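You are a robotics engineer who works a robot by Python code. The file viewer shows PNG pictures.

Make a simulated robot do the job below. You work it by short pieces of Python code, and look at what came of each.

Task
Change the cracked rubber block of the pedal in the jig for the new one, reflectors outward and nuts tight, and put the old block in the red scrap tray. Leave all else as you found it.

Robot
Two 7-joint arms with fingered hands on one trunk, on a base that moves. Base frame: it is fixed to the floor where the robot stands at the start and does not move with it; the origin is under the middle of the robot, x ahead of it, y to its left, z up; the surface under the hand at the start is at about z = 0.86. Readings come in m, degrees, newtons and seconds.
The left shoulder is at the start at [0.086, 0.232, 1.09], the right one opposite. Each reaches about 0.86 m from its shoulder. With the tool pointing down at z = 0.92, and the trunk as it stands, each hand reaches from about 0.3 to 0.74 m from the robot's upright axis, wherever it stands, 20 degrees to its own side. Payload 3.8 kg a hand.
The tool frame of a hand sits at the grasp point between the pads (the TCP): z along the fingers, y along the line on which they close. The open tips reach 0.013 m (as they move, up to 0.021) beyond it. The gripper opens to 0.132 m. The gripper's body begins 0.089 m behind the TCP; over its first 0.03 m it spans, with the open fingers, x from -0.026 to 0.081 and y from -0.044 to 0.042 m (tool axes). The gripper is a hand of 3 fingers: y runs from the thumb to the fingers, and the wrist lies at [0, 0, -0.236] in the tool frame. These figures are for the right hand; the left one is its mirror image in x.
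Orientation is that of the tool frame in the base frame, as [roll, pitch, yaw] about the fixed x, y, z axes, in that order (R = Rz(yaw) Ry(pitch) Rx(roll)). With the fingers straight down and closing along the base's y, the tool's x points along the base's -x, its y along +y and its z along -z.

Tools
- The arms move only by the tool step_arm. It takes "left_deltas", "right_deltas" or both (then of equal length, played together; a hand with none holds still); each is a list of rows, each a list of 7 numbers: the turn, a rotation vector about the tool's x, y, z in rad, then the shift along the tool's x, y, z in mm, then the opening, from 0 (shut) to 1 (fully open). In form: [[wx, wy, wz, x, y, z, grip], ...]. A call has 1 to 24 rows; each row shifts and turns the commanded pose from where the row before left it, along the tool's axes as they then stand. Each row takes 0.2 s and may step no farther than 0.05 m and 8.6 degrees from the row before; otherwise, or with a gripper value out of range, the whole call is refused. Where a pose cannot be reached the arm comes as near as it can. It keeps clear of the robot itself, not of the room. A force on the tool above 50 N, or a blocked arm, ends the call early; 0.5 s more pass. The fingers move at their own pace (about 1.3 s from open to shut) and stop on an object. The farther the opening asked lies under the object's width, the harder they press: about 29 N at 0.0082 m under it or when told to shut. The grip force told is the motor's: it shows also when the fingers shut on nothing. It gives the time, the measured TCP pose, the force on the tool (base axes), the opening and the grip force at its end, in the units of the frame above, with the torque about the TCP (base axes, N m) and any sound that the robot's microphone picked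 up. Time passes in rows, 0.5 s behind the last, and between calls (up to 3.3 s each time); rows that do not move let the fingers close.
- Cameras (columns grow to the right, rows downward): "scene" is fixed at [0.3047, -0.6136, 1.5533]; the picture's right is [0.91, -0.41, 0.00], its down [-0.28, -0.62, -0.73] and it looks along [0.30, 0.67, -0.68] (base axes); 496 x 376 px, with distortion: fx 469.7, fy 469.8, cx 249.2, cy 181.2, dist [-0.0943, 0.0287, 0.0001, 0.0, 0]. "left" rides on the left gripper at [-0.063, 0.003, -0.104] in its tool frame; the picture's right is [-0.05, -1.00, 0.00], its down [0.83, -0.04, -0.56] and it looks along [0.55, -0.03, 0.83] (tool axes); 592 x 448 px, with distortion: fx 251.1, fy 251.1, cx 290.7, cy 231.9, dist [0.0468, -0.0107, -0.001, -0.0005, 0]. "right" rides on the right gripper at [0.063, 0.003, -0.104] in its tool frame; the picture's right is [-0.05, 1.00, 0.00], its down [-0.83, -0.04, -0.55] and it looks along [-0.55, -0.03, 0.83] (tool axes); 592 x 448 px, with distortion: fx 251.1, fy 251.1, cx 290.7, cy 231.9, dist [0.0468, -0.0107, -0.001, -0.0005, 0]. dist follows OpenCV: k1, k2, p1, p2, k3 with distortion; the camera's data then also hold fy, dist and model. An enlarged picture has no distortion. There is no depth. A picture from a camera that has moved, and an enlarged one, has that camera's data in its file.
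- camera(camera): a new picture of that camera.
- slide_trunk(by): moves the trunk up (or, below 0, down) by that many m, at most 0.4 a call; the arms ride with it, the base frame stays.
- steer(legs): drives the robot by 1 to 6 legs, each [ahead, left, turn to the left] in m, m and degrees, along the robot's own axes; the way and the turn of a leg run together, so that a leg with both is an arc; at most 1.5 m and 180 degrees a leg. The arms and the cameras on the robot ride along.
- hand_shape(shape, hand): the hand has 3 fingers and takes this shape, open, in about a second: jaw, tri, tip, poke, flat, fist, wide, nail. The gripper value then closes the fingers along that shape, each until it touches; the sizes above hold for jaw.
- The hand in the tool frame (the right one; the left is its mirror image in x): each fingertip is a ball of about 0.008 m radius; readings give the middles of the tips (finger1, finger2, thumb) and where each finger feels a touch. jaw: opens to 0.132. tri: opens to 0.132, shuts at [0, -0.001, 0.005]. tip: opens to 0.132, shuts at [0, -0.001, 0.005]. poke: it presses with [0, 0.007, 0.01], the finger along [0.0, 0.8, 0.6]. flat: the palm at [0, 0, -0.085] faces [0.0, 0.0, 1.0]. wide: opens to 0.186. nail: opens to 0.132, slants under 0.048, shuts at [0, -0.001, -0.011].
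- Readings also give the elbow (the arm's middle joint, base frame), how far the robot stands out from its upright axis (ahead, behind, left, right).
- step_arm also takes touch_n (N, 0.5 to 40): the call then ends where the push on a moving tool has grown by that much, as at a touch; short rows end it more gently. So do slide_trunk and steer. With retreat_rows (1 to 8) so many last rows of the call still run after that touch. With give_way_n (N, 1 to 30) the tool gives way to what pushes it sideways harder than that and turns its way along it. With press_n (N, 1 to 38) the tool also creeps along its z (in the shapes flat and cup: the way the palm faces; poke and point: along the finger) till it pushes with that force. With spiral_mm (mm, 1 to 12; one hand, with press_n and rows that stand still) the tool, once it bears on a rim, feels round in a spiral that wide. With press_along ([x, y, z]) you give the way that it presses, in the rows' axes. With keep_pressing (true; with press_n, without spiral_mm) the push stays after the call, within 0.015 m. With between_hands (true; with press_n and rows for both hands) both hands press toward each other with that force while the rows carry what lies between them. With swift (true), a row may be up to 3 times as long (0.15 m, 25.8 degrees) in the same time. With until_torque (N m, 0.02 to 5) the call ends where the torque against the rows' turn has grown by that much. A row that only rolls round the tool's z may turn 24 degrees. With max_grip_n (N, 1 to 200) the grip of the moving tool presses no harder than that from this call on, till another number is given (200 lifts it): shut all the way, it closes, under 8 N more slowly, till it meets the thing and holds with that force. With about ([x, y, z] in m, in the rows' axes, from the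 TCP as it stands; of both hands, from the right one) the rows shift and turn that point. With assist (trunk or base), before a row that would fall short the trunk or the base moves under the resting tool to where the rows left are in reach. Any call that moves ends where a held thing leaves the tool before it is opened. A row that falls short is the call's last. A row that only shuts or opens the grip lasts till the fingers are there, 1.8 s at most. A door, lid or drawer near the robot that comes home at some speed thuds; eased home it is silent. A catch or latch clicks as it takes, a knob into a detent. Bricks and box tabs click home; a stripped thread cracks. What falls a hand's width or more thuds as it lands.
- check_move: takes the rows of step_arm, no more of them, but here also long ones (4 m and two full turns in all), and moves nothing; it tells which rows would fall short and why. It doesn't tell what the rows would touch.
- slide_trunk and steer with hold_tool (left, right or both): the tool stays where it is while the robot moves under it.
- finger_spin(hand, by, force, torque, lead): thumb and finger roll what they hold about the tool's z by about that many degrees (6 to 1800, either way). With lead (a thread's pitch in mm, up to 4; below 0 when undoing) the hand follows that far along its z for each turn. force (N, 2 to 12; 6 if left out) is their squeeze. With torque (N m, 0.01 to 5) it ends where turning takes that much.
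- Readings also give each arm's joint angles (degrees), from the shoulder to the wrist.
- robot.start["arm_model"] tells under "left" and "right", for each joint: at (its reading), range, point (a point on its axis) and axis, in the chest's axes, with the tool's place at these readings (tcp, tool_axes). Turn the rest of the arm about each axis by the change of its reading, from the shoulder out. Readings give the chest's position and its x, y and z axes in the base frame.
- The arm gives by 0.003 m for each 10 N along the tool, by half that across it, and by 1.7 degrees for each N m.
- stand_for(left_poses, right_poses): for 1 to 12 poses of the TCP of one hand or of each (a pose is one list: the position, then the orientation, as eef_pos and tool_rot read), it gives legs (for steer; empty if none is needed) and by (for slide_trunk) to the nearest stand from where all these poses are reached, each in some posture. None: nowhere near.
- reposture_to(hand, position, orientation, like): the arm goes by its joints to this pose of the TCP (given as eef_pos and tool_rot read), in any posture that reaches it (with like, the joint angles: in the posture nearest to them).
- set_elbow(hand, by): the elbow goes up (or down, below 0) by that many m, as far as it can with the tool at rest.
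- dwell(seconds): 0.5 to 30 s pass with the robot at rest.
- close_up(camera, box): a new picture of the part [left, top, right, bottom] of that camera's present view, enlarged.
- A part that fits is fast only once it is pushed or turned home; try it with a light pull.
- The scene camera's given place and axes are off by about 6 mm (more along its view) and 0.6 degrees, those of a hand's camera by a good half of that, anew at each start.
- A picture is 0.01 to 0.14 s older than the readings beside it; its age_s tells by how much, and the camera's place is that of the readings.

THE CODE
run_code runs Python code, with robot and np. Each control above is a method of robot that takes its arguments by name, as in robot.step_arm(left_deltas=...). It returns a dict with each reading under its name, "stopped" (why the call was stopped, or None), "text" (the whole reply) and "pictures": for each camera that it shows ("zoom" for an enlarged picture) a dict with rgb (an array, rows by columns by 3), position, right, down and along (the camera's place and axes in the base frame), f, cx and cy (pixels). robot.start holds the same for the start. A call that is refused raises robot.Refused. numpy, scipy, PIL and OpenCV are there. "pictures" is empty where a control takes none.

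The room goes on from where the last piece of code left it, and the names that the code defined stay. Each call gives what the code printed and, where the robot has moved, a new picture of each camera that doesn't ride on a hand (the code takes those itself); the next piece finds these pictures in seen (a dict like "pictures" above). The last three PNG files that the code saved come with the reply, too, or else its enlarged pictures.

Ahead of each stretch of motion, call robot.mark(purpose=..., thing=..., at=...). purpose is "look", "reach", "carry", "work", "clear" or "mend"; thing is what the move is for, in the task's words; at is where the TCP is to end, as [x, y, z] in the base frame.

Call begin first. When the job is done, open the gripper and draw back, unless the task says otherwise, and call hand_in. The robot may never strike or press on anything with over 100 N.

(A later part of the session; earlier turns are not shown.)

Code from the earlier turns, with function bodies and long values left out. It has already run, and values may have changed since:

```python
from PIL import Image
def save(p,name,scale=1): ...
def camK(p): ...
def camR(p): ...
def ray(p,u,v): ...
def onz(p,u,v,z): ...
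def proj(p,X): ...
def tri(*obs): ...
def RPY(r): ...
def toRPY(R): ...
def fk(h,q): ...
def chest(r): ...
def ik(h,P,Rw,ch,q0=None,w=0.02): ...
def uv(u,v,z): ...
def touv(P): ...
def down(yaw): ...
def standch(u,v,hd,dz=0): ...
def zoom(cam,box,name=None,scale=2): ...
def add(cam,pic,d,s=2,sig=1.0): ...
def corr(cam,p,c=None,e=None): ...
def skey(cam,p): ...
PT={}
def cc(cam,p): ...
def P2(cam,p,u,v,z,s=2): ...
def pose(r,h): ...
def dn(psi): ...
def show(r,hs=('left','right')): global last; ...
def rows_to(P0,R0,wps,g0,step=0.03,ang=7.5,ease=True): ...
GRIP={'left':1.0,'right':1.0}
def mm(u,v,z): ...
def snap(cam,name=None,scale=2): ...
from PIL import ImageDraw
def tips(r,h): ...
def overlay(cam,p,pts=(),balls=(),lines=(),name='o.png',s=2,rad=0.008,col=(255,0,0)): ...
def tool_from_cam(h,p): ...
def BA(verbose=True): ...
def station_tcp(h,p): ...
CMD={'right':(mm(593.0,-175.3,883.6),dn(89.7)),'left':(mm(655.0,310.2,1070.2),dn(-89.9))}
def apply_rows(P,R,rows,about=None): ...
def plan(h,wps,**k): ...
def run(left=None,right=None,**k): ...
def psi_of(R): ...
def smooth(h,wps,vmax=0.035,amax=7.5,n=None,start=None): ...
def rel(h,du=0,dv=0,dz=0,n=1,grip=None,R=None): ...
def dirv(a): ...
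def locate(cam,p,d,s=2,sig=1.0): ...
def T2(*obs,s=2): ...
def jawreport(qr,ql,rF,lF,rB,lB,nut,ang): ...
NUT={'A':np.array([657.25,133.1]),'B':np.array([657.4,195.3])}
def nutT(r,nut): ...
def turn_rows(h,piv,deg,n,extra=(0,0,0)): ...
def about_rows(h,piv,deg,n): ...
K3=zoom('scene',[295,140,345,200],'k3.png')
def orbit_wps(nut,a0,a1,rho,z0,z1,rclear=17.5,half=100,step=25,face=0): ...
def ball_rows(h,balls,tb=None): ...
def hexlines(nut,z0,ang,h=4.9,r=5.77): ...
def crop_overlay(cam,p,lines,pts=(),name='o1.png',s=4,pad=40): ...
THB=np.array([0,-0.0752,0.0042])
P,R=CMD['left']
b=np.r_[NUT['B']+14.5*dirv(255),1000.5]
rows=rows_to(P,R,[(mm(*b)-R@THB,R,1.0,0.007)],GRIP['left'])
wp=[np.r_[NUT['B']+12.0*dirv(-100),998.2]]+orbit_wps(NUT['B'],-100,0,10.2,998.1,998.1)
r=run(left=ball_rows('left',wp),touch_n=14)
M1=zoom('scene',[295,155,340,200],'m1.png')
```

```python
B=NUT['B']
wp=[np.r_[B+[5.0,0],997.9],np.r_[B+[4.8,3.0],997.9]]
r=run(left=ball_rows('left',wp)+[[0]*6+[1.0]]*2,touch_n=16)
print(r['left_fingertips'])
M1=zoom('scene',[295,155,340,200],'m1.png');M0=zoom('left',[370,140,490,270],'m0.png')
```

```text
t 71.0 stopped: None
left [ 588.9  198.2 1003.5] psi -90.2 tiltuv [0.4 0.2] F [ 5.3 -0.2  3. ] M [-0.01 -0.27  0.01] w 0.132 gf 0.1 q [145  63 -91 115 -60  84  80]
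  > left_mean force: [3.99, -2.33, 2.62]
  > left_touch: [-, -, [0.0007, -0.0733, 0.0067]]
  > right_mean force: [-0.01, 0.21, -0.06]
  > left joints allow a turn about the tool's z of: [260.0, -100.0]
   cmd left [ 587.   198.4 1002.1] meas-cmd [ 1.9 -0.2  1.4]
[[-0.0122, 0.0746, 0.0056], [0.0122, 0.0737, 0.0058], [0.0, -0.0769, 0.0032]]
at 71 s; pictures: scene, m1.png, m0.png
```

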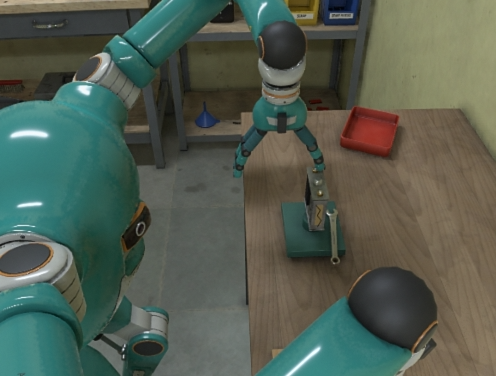

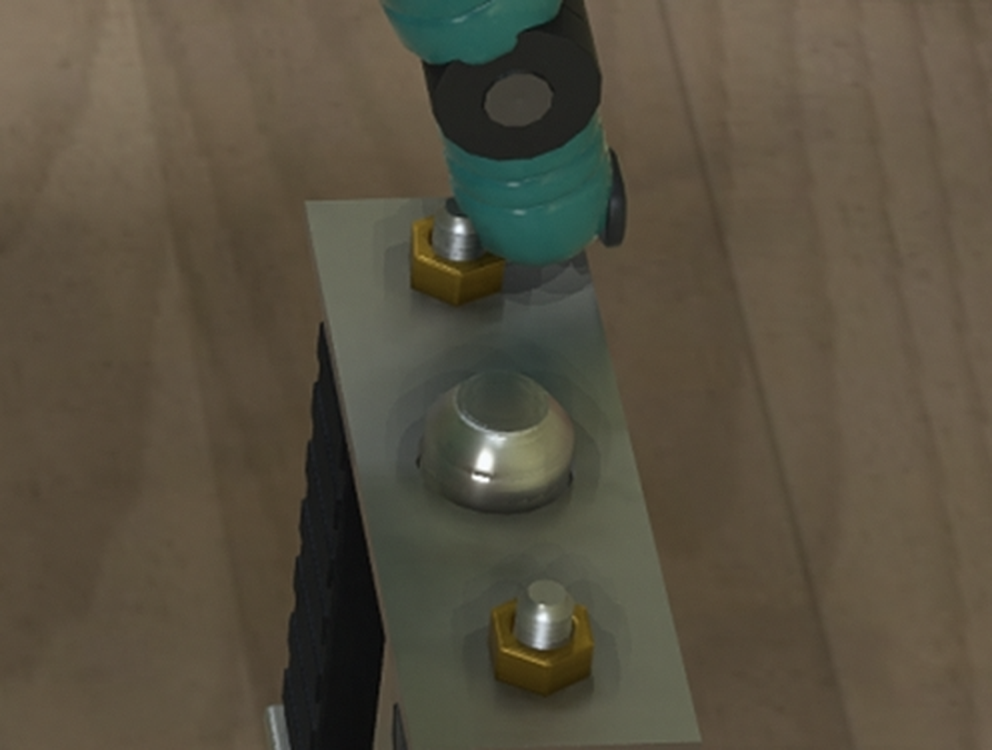

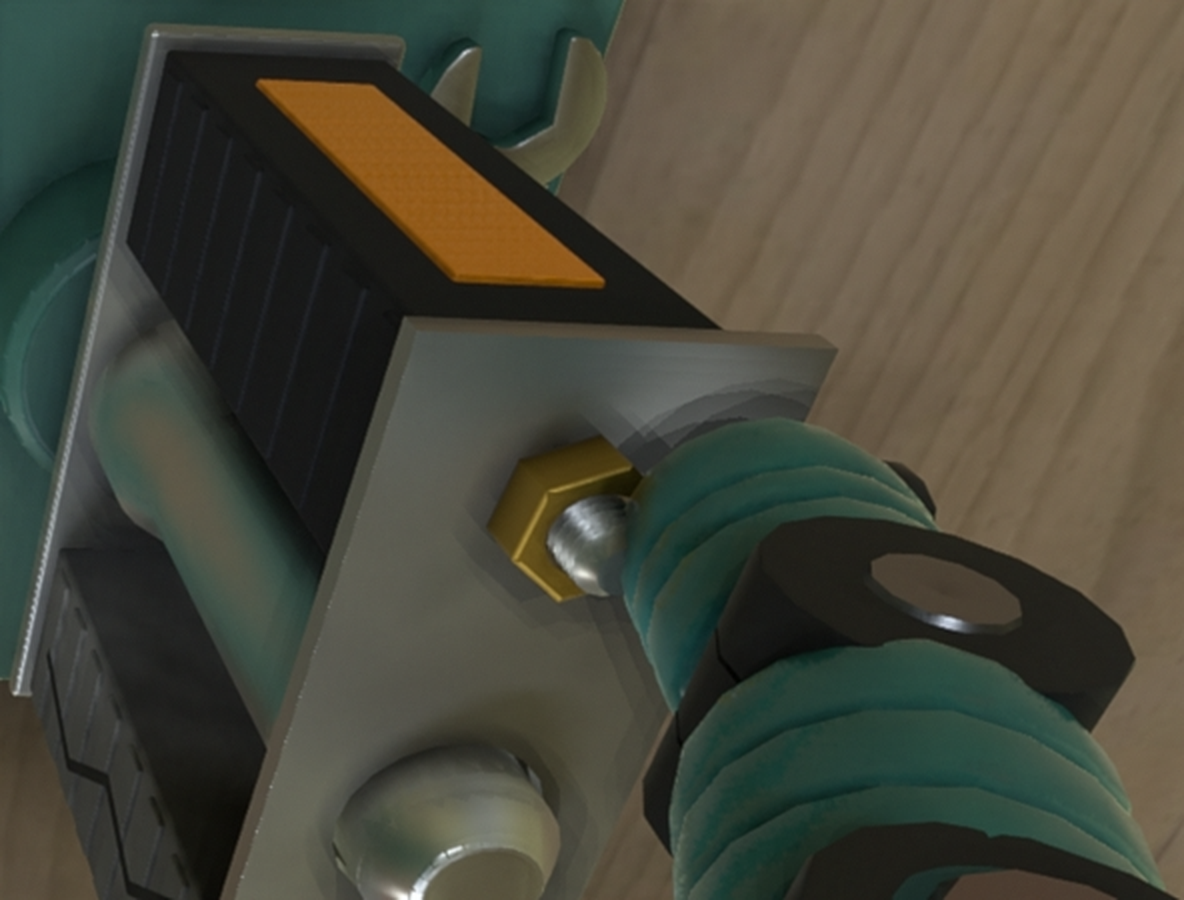

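```python
def tcp_for(nut,psi,z,xn,yn=-0.7):
    return mm(*nut,z)-dn(psi)@np.array([xn,yn,0])/1000
robot.mark(purpose='mend',thing='nut over the good block',at=list(tcp_for(B,-122,989,6)))
t=touv(tcp_for(B,-122,989,6))*1000;print(t)
r=run(left=smooth('left',[(595,198,1012,-90,1.0),(620,198,1020,-100,0.55),(650,199.5,1015,-115,0.2),(t[0],t[1],1002,-122,0.09),(t[0],t[1],995,-122,0.09)],vmax=0.012),max_grip_n=8)
r=run(left=[[0]*6+[0.09]])
print(r['left_fingertips'])
M1=zoom('scene',[295,150,340,195],'m1.png');M0=zoom('left',[230,170,360,290],'m0.png')
```

```text
[659.9859 200.7592 989.    ]
t 73.7 stopped: None
left [659.  199.8 993.9] psi -122.1 tiltuv [-0.2  0. ] F [1.2 0.1 0.8] M [-0.01 -0.01  0.01] w 0.0344 gf 0.0 q [137  59 -86 101 -66  89  39]
  > left joints allow a turn about the tool's z of: [210.0, -140.0]
   cmd left [660.  200.8 995. ] meas-cmd [-0.9 -1.  -1.1]
t 74.5 stopped: None
left [659.  199.9 994.2] psi -121.8 tiltuv [-0.2  0. ] F [-0.6 -0.1 -0.1] M [-0.02  0.   -0.01] w 0.0134 gf 0.2 q [137  59 -86 101 -66  89  39]
  > left_mean force: [-0.07, 0.16, -0.26]
  > right_mean force: [0.36, 0.0, -0.19]
  > left joints allow a turn about the tool's z of: [210.0, -140.0]
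   cmd left [660.  200.8 995. ] meas-cmd [-1.  -0.9 -0.8]
[[-0.0132, 0.0131, -0.0112], [0.012, 0.0133, -0.0108], [-0.0001, -0.0171, -0.0117]]
at 74 s; pictures: scene, m1.png, m0.png
```

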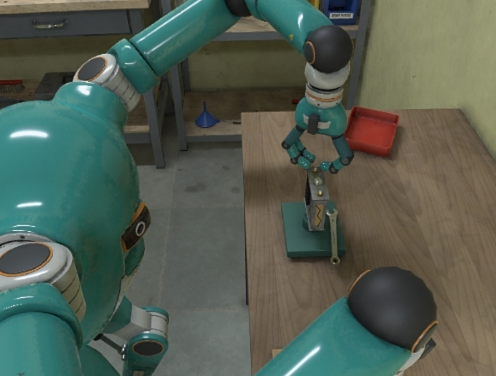

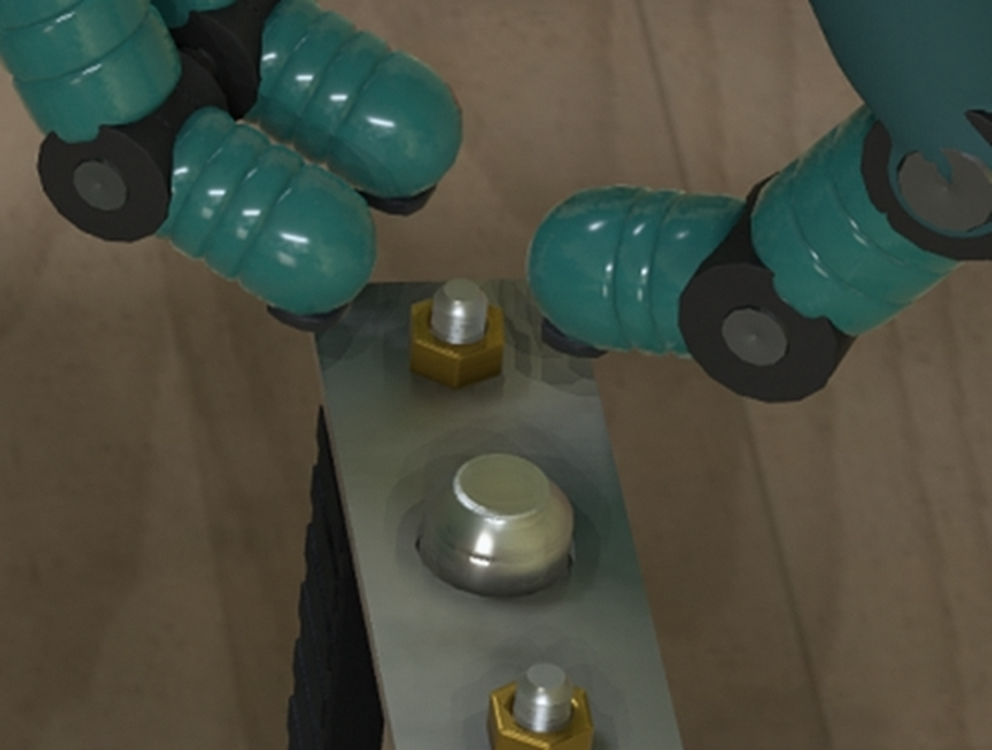

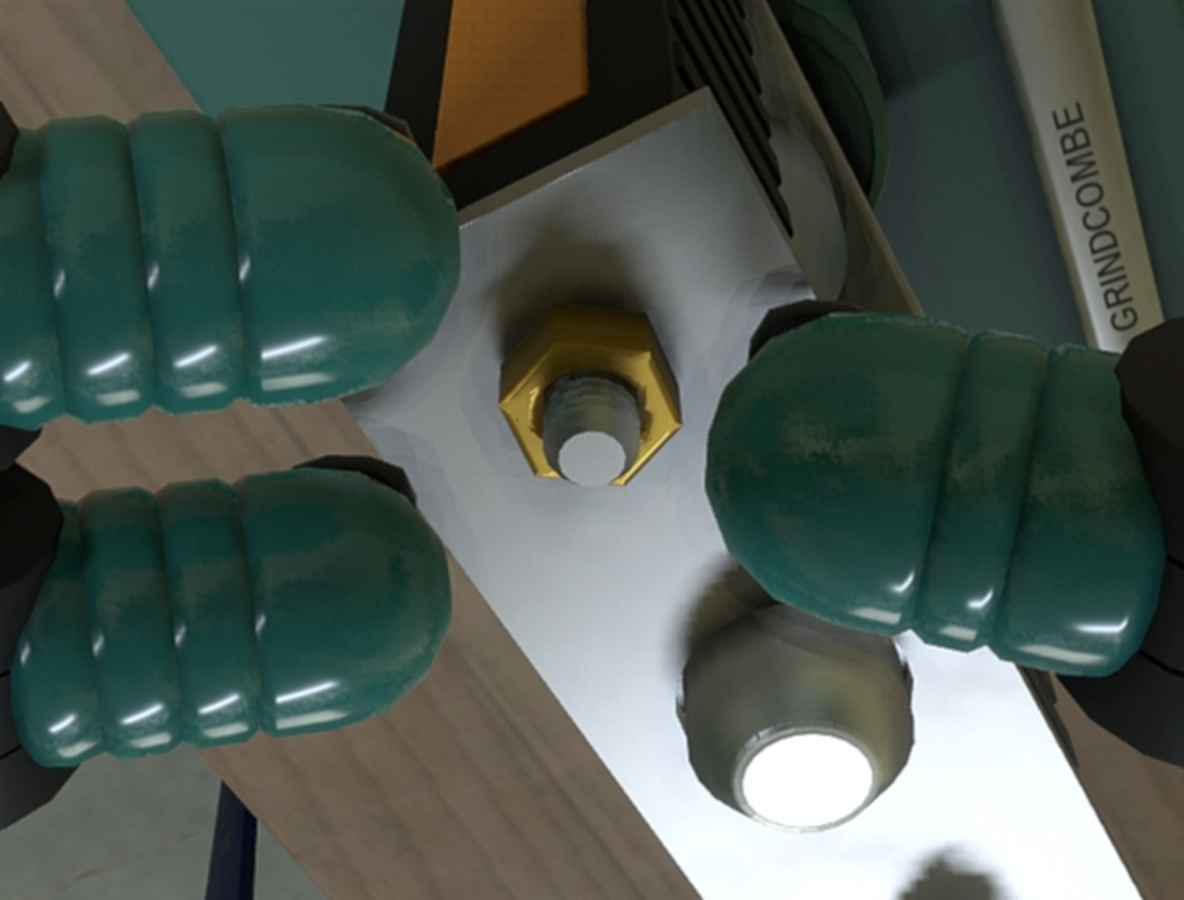

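```python
ql=locate('left',M0,dict(sB=(591,458),pBL=(711,96),dome=(807,779)))
P,R=station_tcp('left',M0);print('tcp',touv(P)*1000,'stud in tool',R.T@(PT['sB']-P)*1000)
```

```text
locate left 1.31 [-0.34 -0.06 -0.18]
tcp [658.2851 199.8939 993.4817] stud in tool [ 4.3465 -1.706  -6.5635]
at 74 s; pictures: none, as the robot has not moved
```

```python
P0,R0=CMD['left']
r=run(left=[[0,0,0,-1.0,0,2.5,0.09]]+[[0,0,0,0,0,1.2,0.09]]*5,touch_n=2)
print(r['left_fingertips'])
zt=r['left_eef_pos'][2]
CMD['left']=(np.r_[(P0+R0@np.array([-0.001,0,0]))[:2],zt],R0)
r=run(left=[[0]*6+[0.0]],max_grip_n=8)
print(r['left_fingertips'])
M1=zoom('scene',[295,150,340,195],'m1.png');M0=zoom('left',[230,170,360,290],'m0.png')
```

```text
t 76.5 stopped: stopped in row 6 (left hand): the force on the tool changed by as much as was asked; the commanded pose now lies on the row's line, as far along as the tool got
left [660.5 202.  988.4] psi -121.8 tiltuv [-0.2  0. ] F [ 0.5 -0.9  1.8] M [-0.01  0.01  0.  ] w 0.0126 gf 0.0 q [136  59 -88 101 -66  88  38]
  > left_touch: [-, -, [-0.0007, -0.015, -0.003]]
  > left joints allow a turn about the tool's z of: [210.0, -140.0]
  > stopped in row 6 (left hand): the force on the tool changed by as much as was asked; the commanded pose now lies on the row's line, as far along as the tool got
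[[-0.0123, 0.0142, -0.011], [0.0117, 0.0135, -0.0114], [-0.0002, -0.0149, -0.0122]]
t 77.4 stopped: None
left [660.5 202.  988.5] psi -121.8 tiltuv [-0.2  0. ] F [1.3 0.4 2.1] M [-0.03 -0.01  0.02] w 0.0035 gf 8.2 q [136  59 -88 101 -66  88  38]
  > left_mean force: [0.99, -0.65, 1.96]
  > left_touch: [-, [0.0073, 0.0046, -0.0041], [0.004, -0.0076, -0.0036]]
  > right_mean force: [-0.08, -0.04, 0.06]
  > left joints allow a turn about the tool's z of: [210.0, -140.0]
   cmd left [660.5 201.6 988.4] meas-cmd [-0.   0.4  0.1]
[[-0.0123, 0.0078, -0.0115], [0.0123, 0.0096, -0.011], [-0.0002, -0.0132, -0.012]]
at 77 s; pictures: scene, m1.png, m0.png
```

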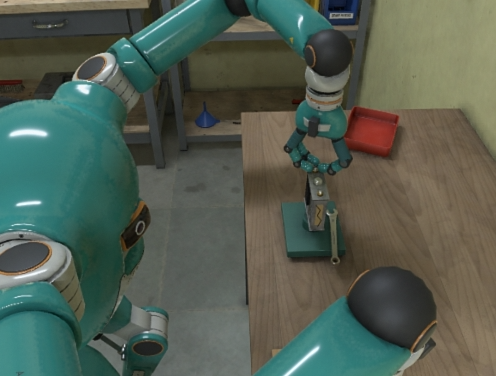

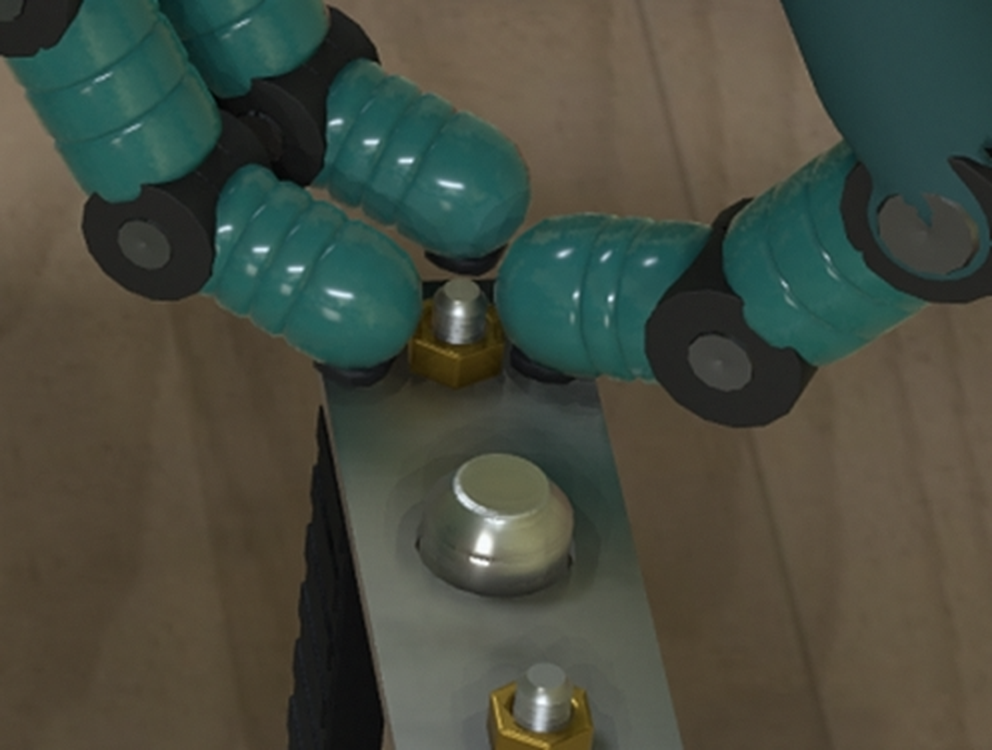

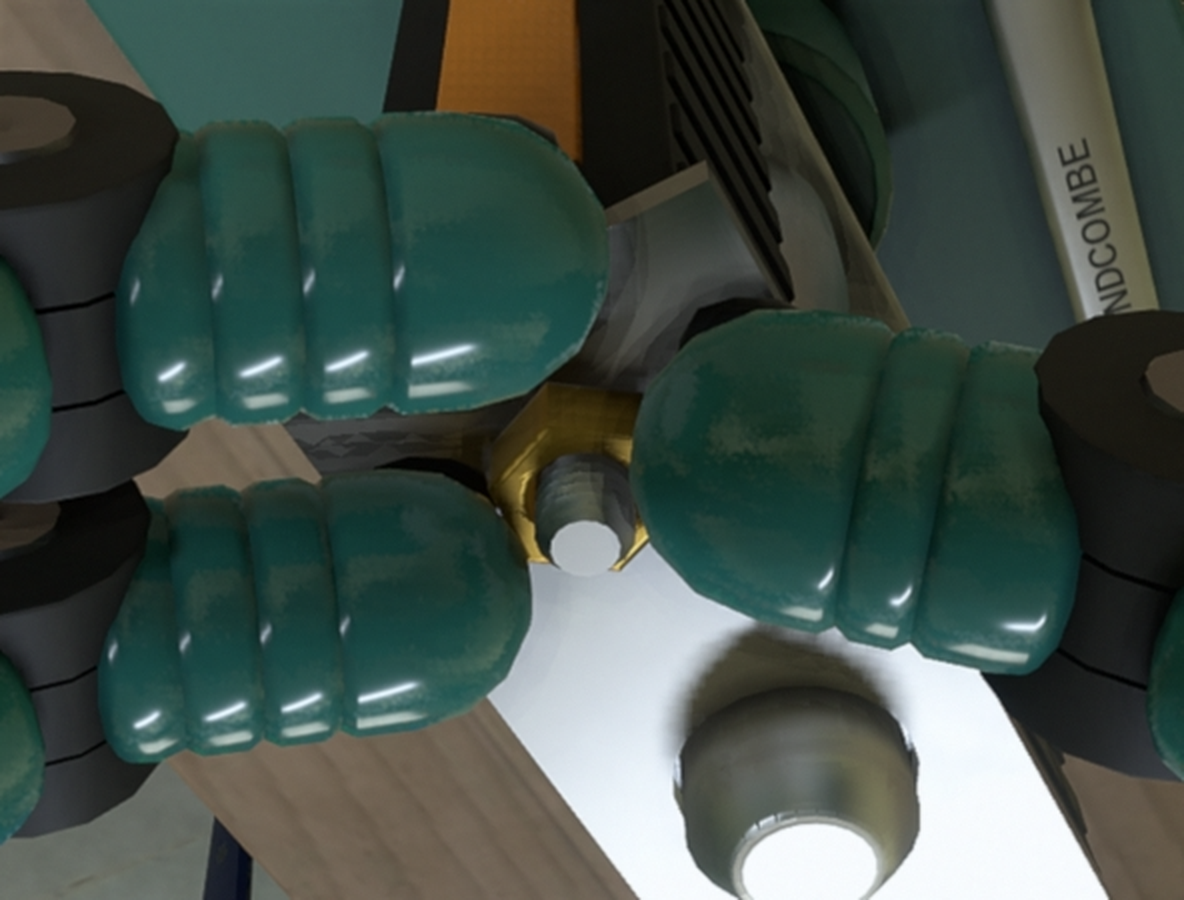

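```python
def spin_rows(h,deg,n,grip,dz=0.0):
    w=[0,0,-float(np.radians(deg))/n]
    return [[*w,0,0,-dz/n,grip] for _ in range(n)]
AB=[0.0062,-0.0012,0]
robot.mark(purpose='work',thing='undo the nut over the good block',at=list(tcp_for(B,-42,989,6)))
r=run(left=spin_rows('left',80,10,0.0,0.5),about=AB,max_grip_n=12)
print(r['left_fingertips'])
M1=zoom('scene',[295,150,340,195],'m1.png');M0=zoom('left',[230,170,360,290],'m0.png')
```

```text
t 79.9 stopped: None
left [652.9 198.  989.6] psi -41.8 tiltuv [-0.   0.1] F [-0.2  3.4  0.5] M [-0.03  0.02  0.01] w 0.0003 gf 11.1 q [145  59 -98 102 -61  82 117]
  > left_touch: [-, [0.008, 0.0039, -0.0049], [0.0048, -0.0059, -0.0032]]
  > left joints allow a turn about the tool's z of: [300.0, -70.0]
   cmd left [652.8 199.  988.9] meas-cmd [ 0.  -1.   0.7]
[[-0.012, 0.0032, -0.0127], [0.0119, 0.0098, -0.0102], [0.0002, -0.0116, -0.0106]]
at 80 s; pictures: scene, m1.png, m0.png
```

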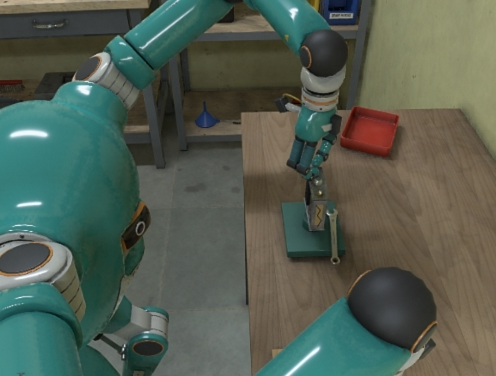

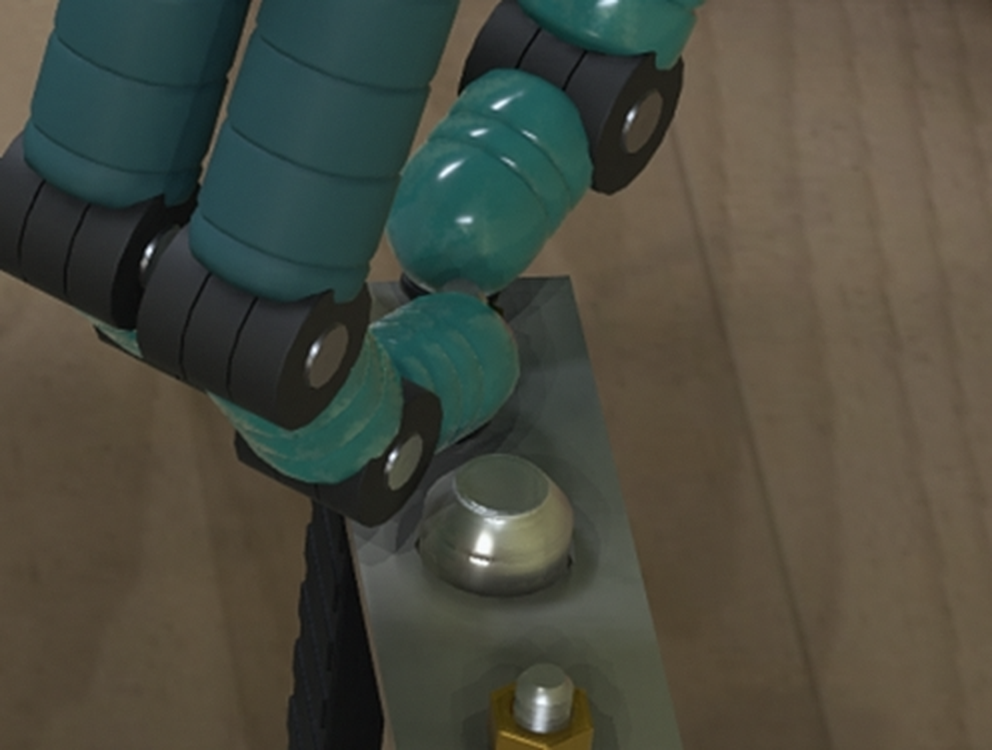

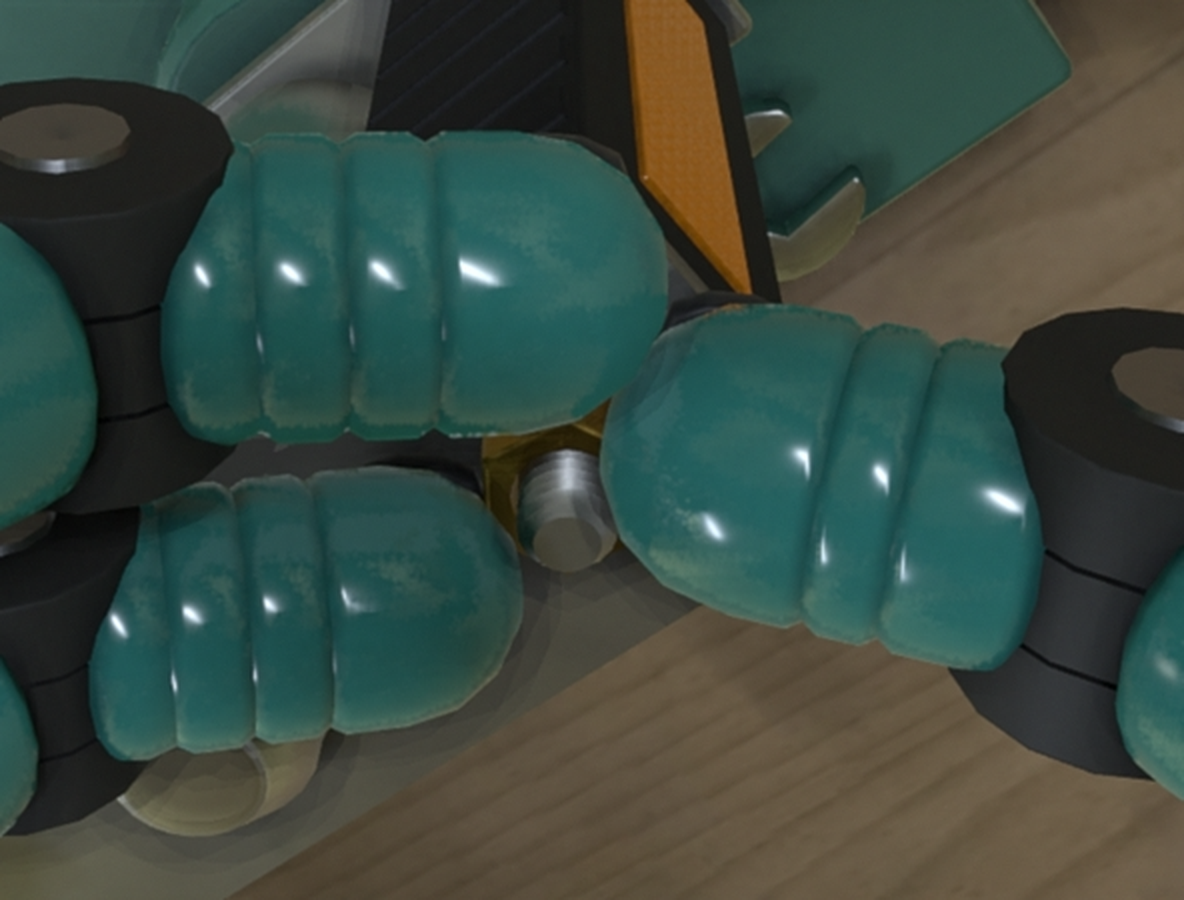

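```python
M2=zoom('left',[270,215,320,260])
overlay('left',M0,pts=[PT['sB']],name='o2.png')
ql=locate('left',M0,dict(sB=(568,545)))
crop_overlay('left',M2,hexlines(NUT['B'],990.6,23),[PT['sB']],'o1.png',s=2)
```

```text
locate left 0.42 [-1.47  0.84 -1.07]
at 80 s; pictures: o2.png, o1.png
```

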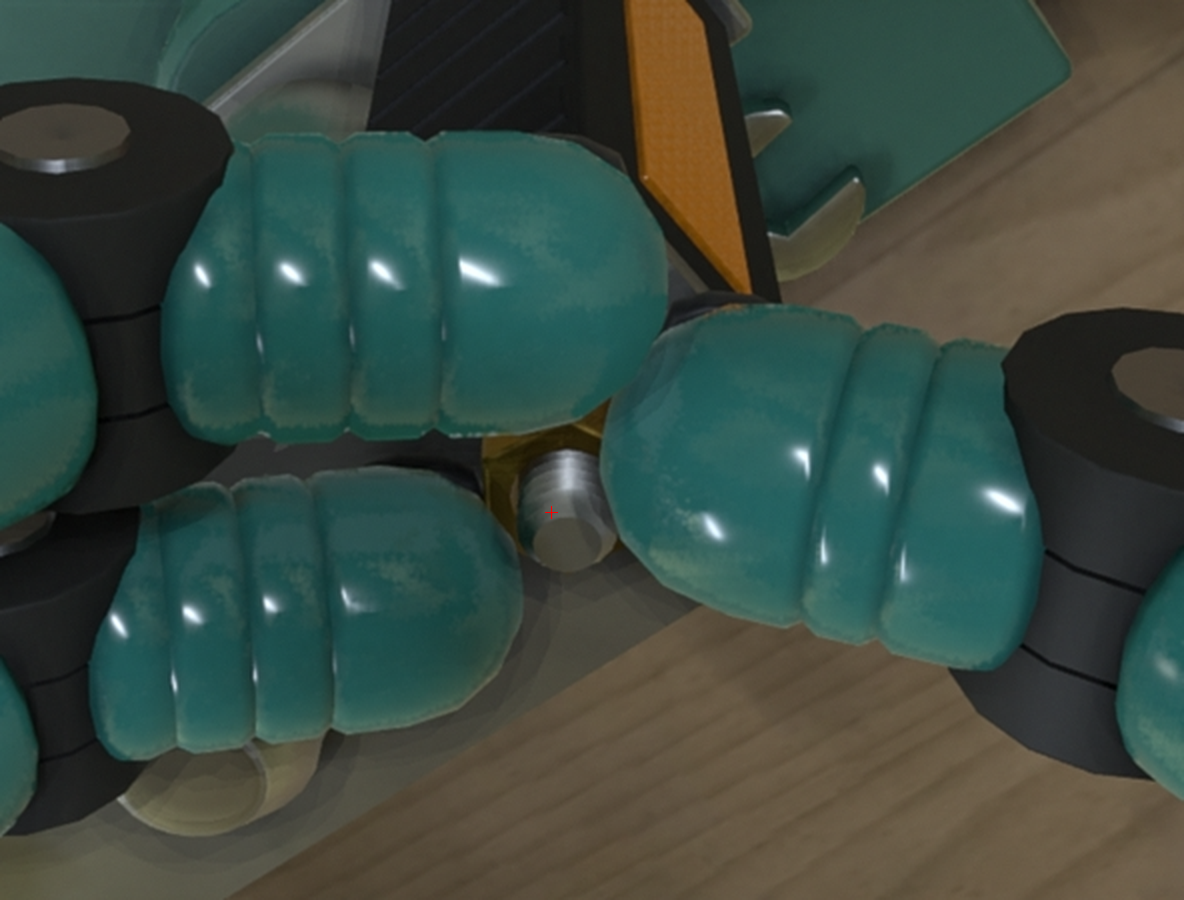

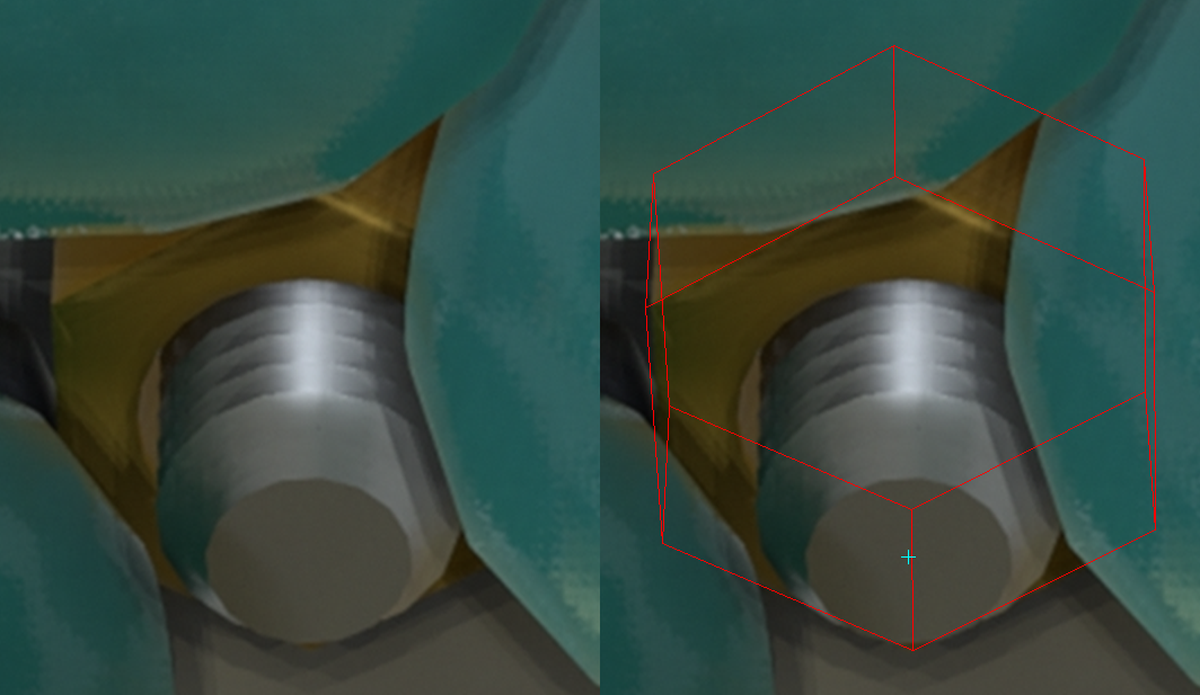

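```python
r=run(left=[[0]*6+[0.085]]+spin_rows('left',-120,5,0.085,-0.3),about=AB,swift=True)
M1=zoom('scene',[295,150,340,195],'m1.png')
r=run(left=[[0]*6+[0.0]],max_grip_n=29)
print(r['left_fingertips'])
M0=zoom('left',[230,170,360,290],'m0.png')
r=run(left=spin_rows('left',20,4,0.0,0.0),about=AB)
print(r['left_fingertips'])
M2=zoom('left',[230,170,360,290],'m2.png')
```

```text
t 82.2 stopped: None
left [664.6 200.4 987.8] psi -162.0 tiltuv [-0.2  0.3] F [ 0.5 -0.4  1. ] M [ 0.02 -0.    0.05] w 0.0111 gf 0.1 q [132  58 -82 100 -68  92  -1]
  > left joints allow a turn about the tool's z of: [170.0, -180.0]
   cmd left [663.8 198.8 988.6] meas-cmd [ 0.9  1.6 -0.8]
t 83.3 stopped: None
left [663.  198.  989.4] psi -162.0 tiltuv [-0.2  0.2] F [ 1.1 -2.1  1.7] M [-0.    0.01  0.01] w 0.0014 gf 8.7 q [132  58 -82 100 -68  92  -1]
  > left_mean force: [-0.28, -0.5, 0.75]
  > left_touch: [-, [0.0072, 0.0027, -0.0042], [0.0045, -0.0065, -0.0038]]
  > right_mean force: [-0.01, -0.01, 0.06]
  > left joints allow a turn about the tool's z of: [170.0, -180.0]
   cmd left [663.8 198.8 988.6] meas-cmd [-0.7 -0.8  0.8]
[[-0.0119, 0.0045, -0.0122], [0.0123, 0.0089, -0.0097], [-0.0005, -0.0112, -0.0122]]
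t 84.6 stopped: None
left [662.  200.4 989.4] psi -141.9 tiltuv [-0.2 -0.1] F [-0.  -1.7  4.9] M [-0.04  0.01  0.  ] w 0.0002 gf 19.5 q [134  58 -85 100 -67  90  19]
  > left_touch: [-, [0.0074, 0.0037, -0.003], [0.0051, -0.0059, -0.0028]]
  > left joints allow a turn about the tool's z of: [190.0, -160.0]
   cmd left [662.4 200.5 988.6] meas-cmd [-0.4 -0.1  0.8]
[[-0.0124, 0.0, -0.0144], [0.0123, 0.0089, -0.0097], [-0.0004, -0.0108, -0.0109]]
at 85 s; pictures: scene, m1.png, m0.png, m2.png
```

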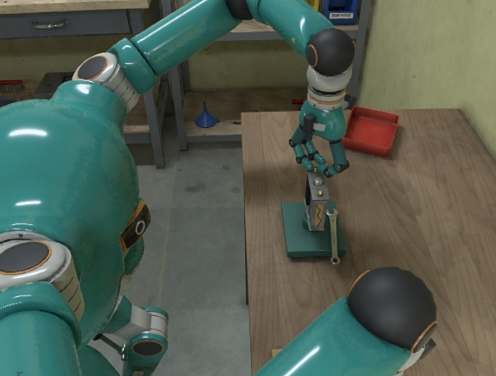

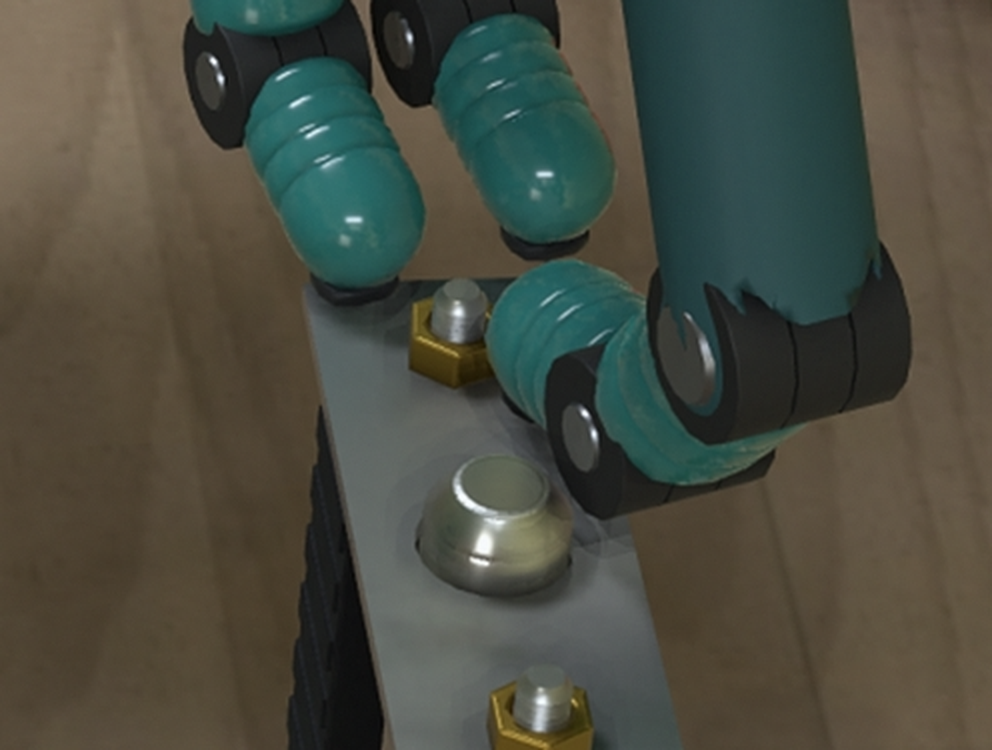

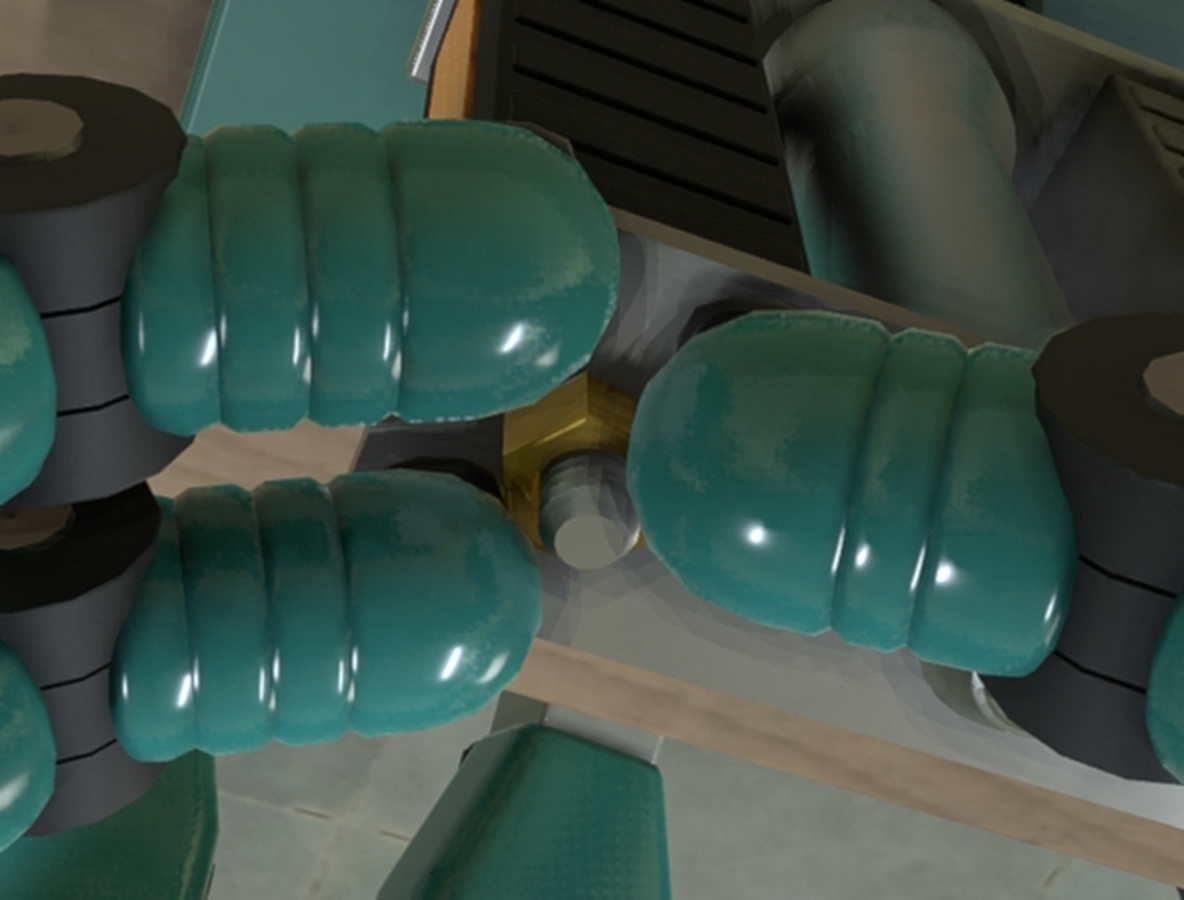

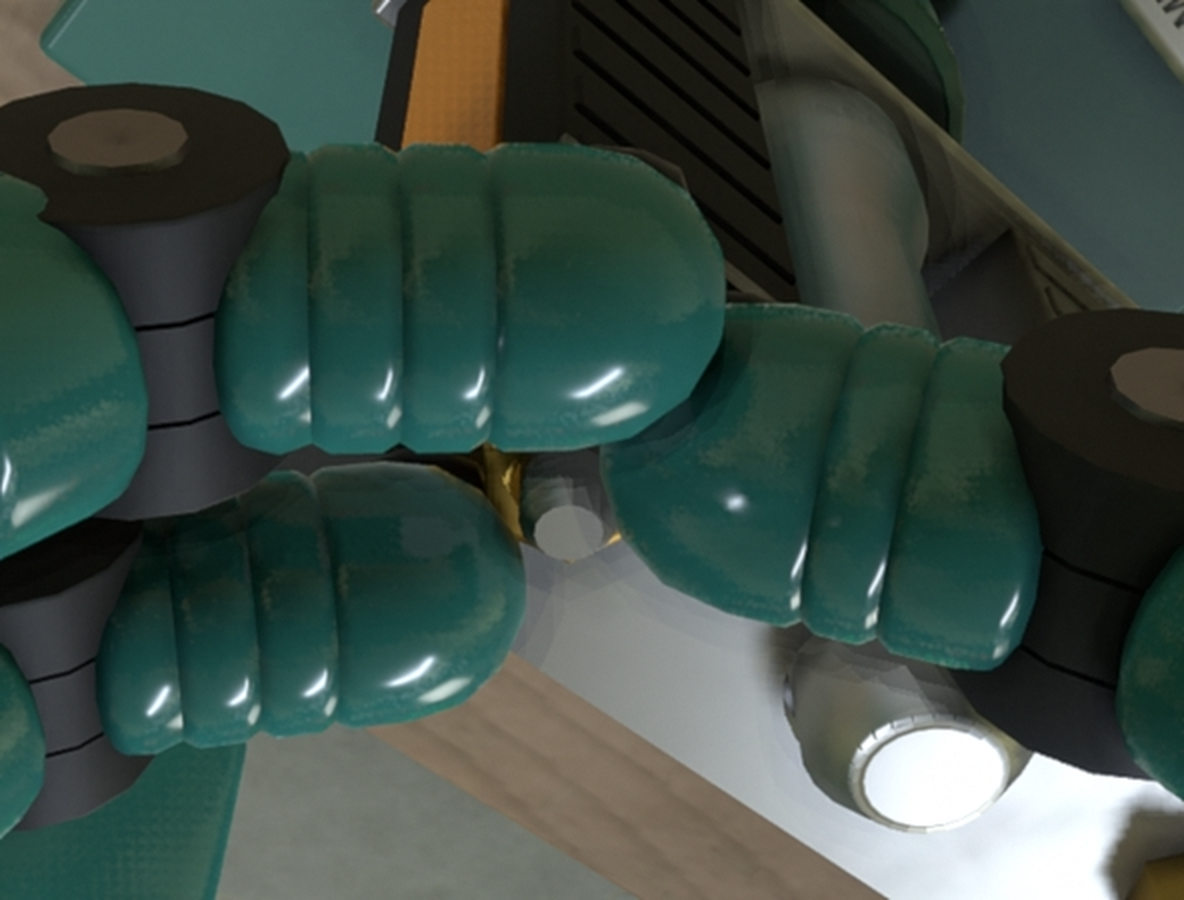

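```python
M3=zoom('left',[270,215,320,260])
ql=locate('left',M2,dict(sB=(568,533),dome=(934,773)))
crop_overlay('left',M3,hexlines(NUT['B'],990.8,43),[PT['sB']],'o1.png',s=2)
crop_overlay('scene',M1,hexlines(NUT['B'],990.6,23),[PT['sB']],'o2.png')
M4=zoom('scene',[295,150,340,195],'m1.png')
```

```text
locate left 1.76 [-0.01  0.25  0.04]
at 85 s; pictures: o1.png, o2.png, m1.png
```

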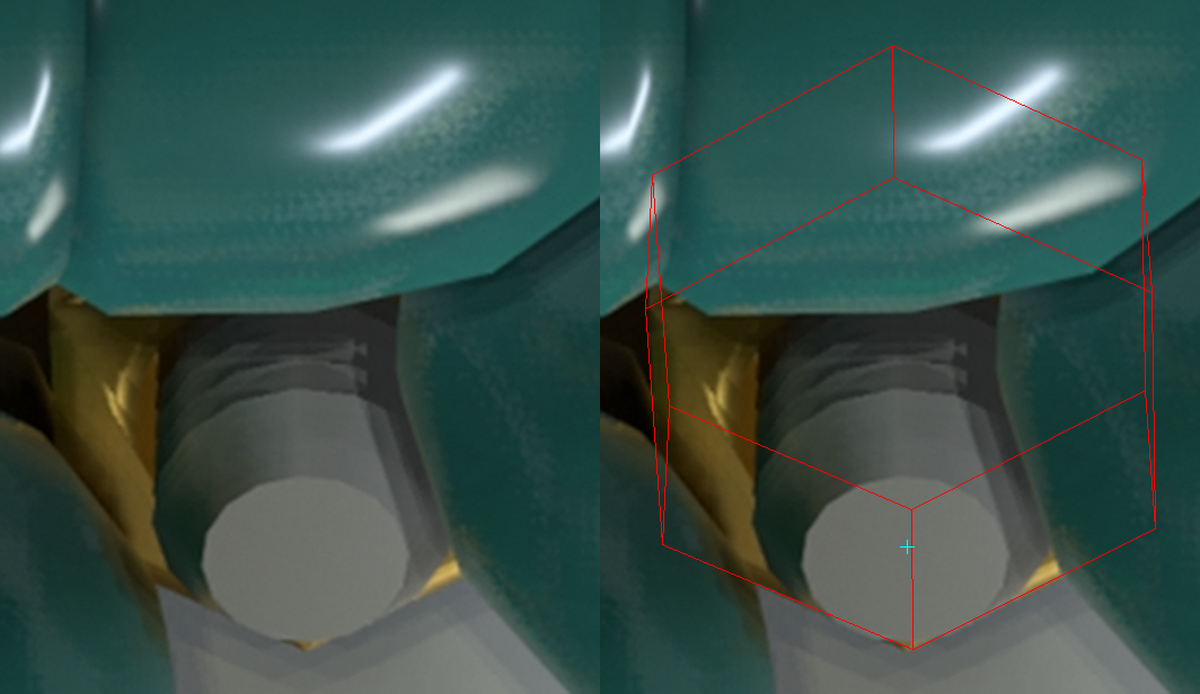

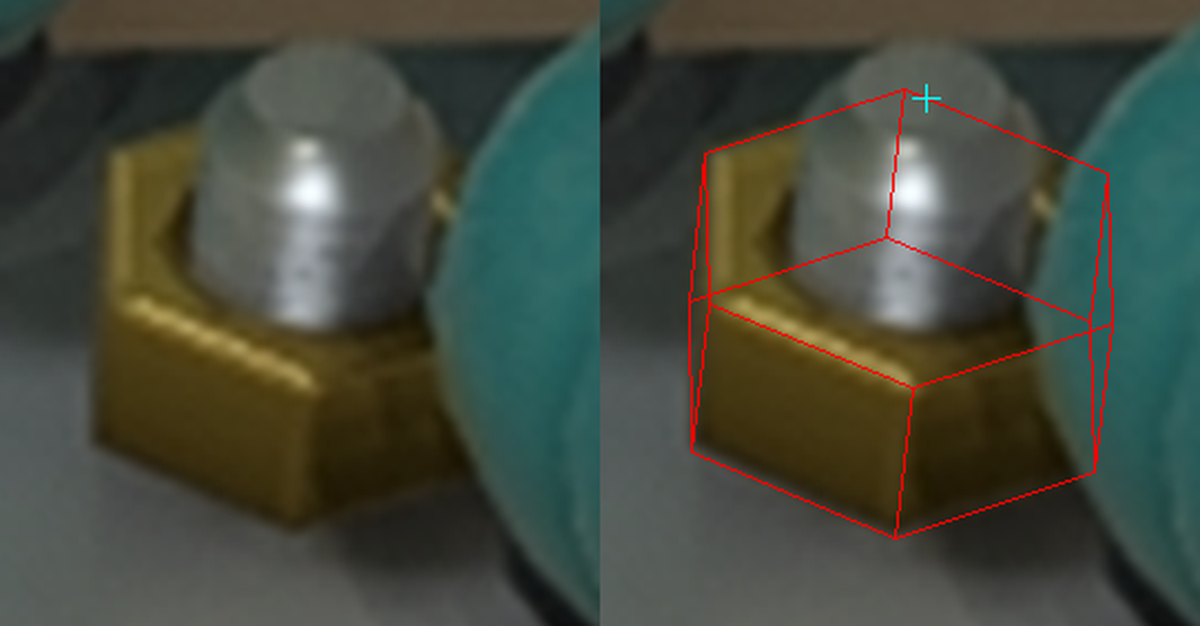

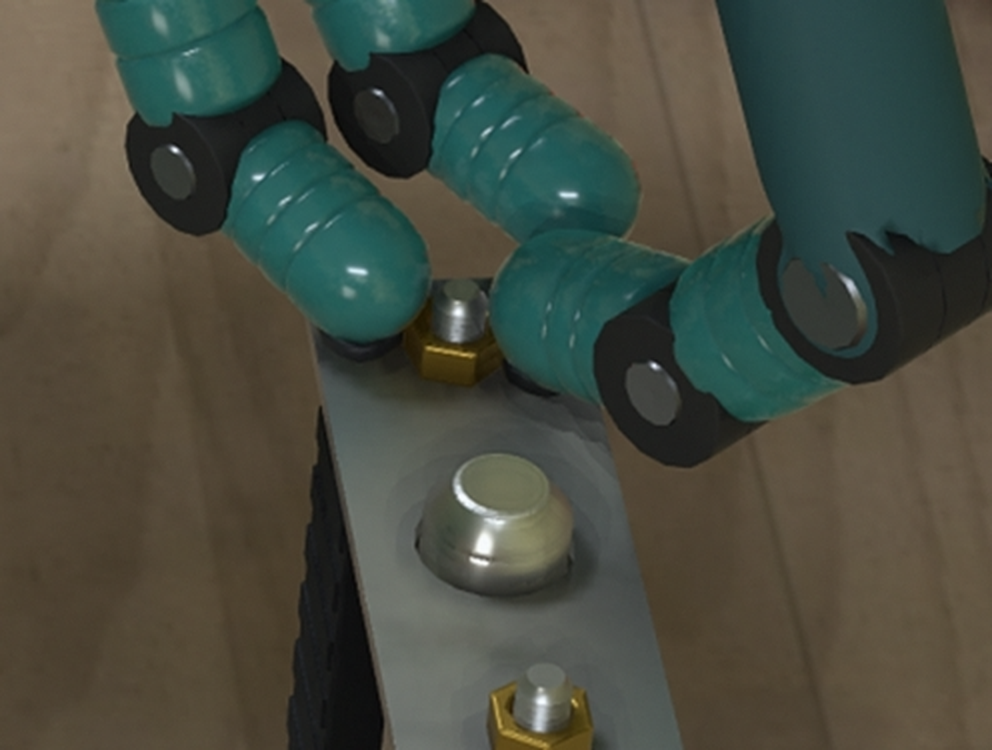

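```python
def stroke(deg,dz,gopen=0.085,n=5,back=True):
    rows=[[0]*6+[0.0]]+spin_rows('left',deg,n,0.0,dz)
    if back: rows+=[[0]*6+[gopen]]+spin_rows('left',-deg,n,gopen,0)
    return rows
r=run(left=spin_rows('left',100,5,0.0,0.6)+[[0]*6+[0.085]]+spin_rows('left',-120,5,0.085,0),about=AB,swift=True,max_grip_n=14)
M1=zoom('scene',[295,150,340,195])
if not r['stopped']:
    r=run(left=stroke(120,0.33)*2,about=AB,swift=True)
M2=zoom('scene',[295,150,340,195]);M0=zoom('left',[230,170,360,290],'m0.png')
crop_overlay('scene',M1,hexlines(NUT['B'],991.15,23),[PT['sB']],'o1.png')
crop_overlay('scene',M2,hexlines(NUT['B'],991.8,23),[PT['sB']],'o2.png')
```

```text
t 88.1 stopped: None
left [661.6 198.1 990. ] psi -162.2 tiltuv [-0.1  0.3] F [-0.1 -0.4  0. ] M [0.   0.   0.02] w 0.012 gf 0.0 q [133  58 -83 100 -68  91  -1]
  > left joints allow a turn about the tool's z of: [170.0, -180.0]
   cmd left [663.8 198.8 989.2] meas-cmd [-2.2 -0.7  0.8]
t 95.1 stopped: None
left [664.1 200.3 990.4] psi -162.3 tiltuv [-0.1  0.2] F [-0.3  0.3 -0.2] M [ 0.    0.   -0.01] w 0.0106 gf 0.0 q [132  58 -82 100 -69  92  -1]
  > left joints allow a turn about the tool's z of: [170.0, -180.0]
   cmd left [663.8 198.8 989.9] meas-cmd [0.3 1.5 0.5]
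at 95 s; pictures: scene, m0.png, o1.png, o2.png
```

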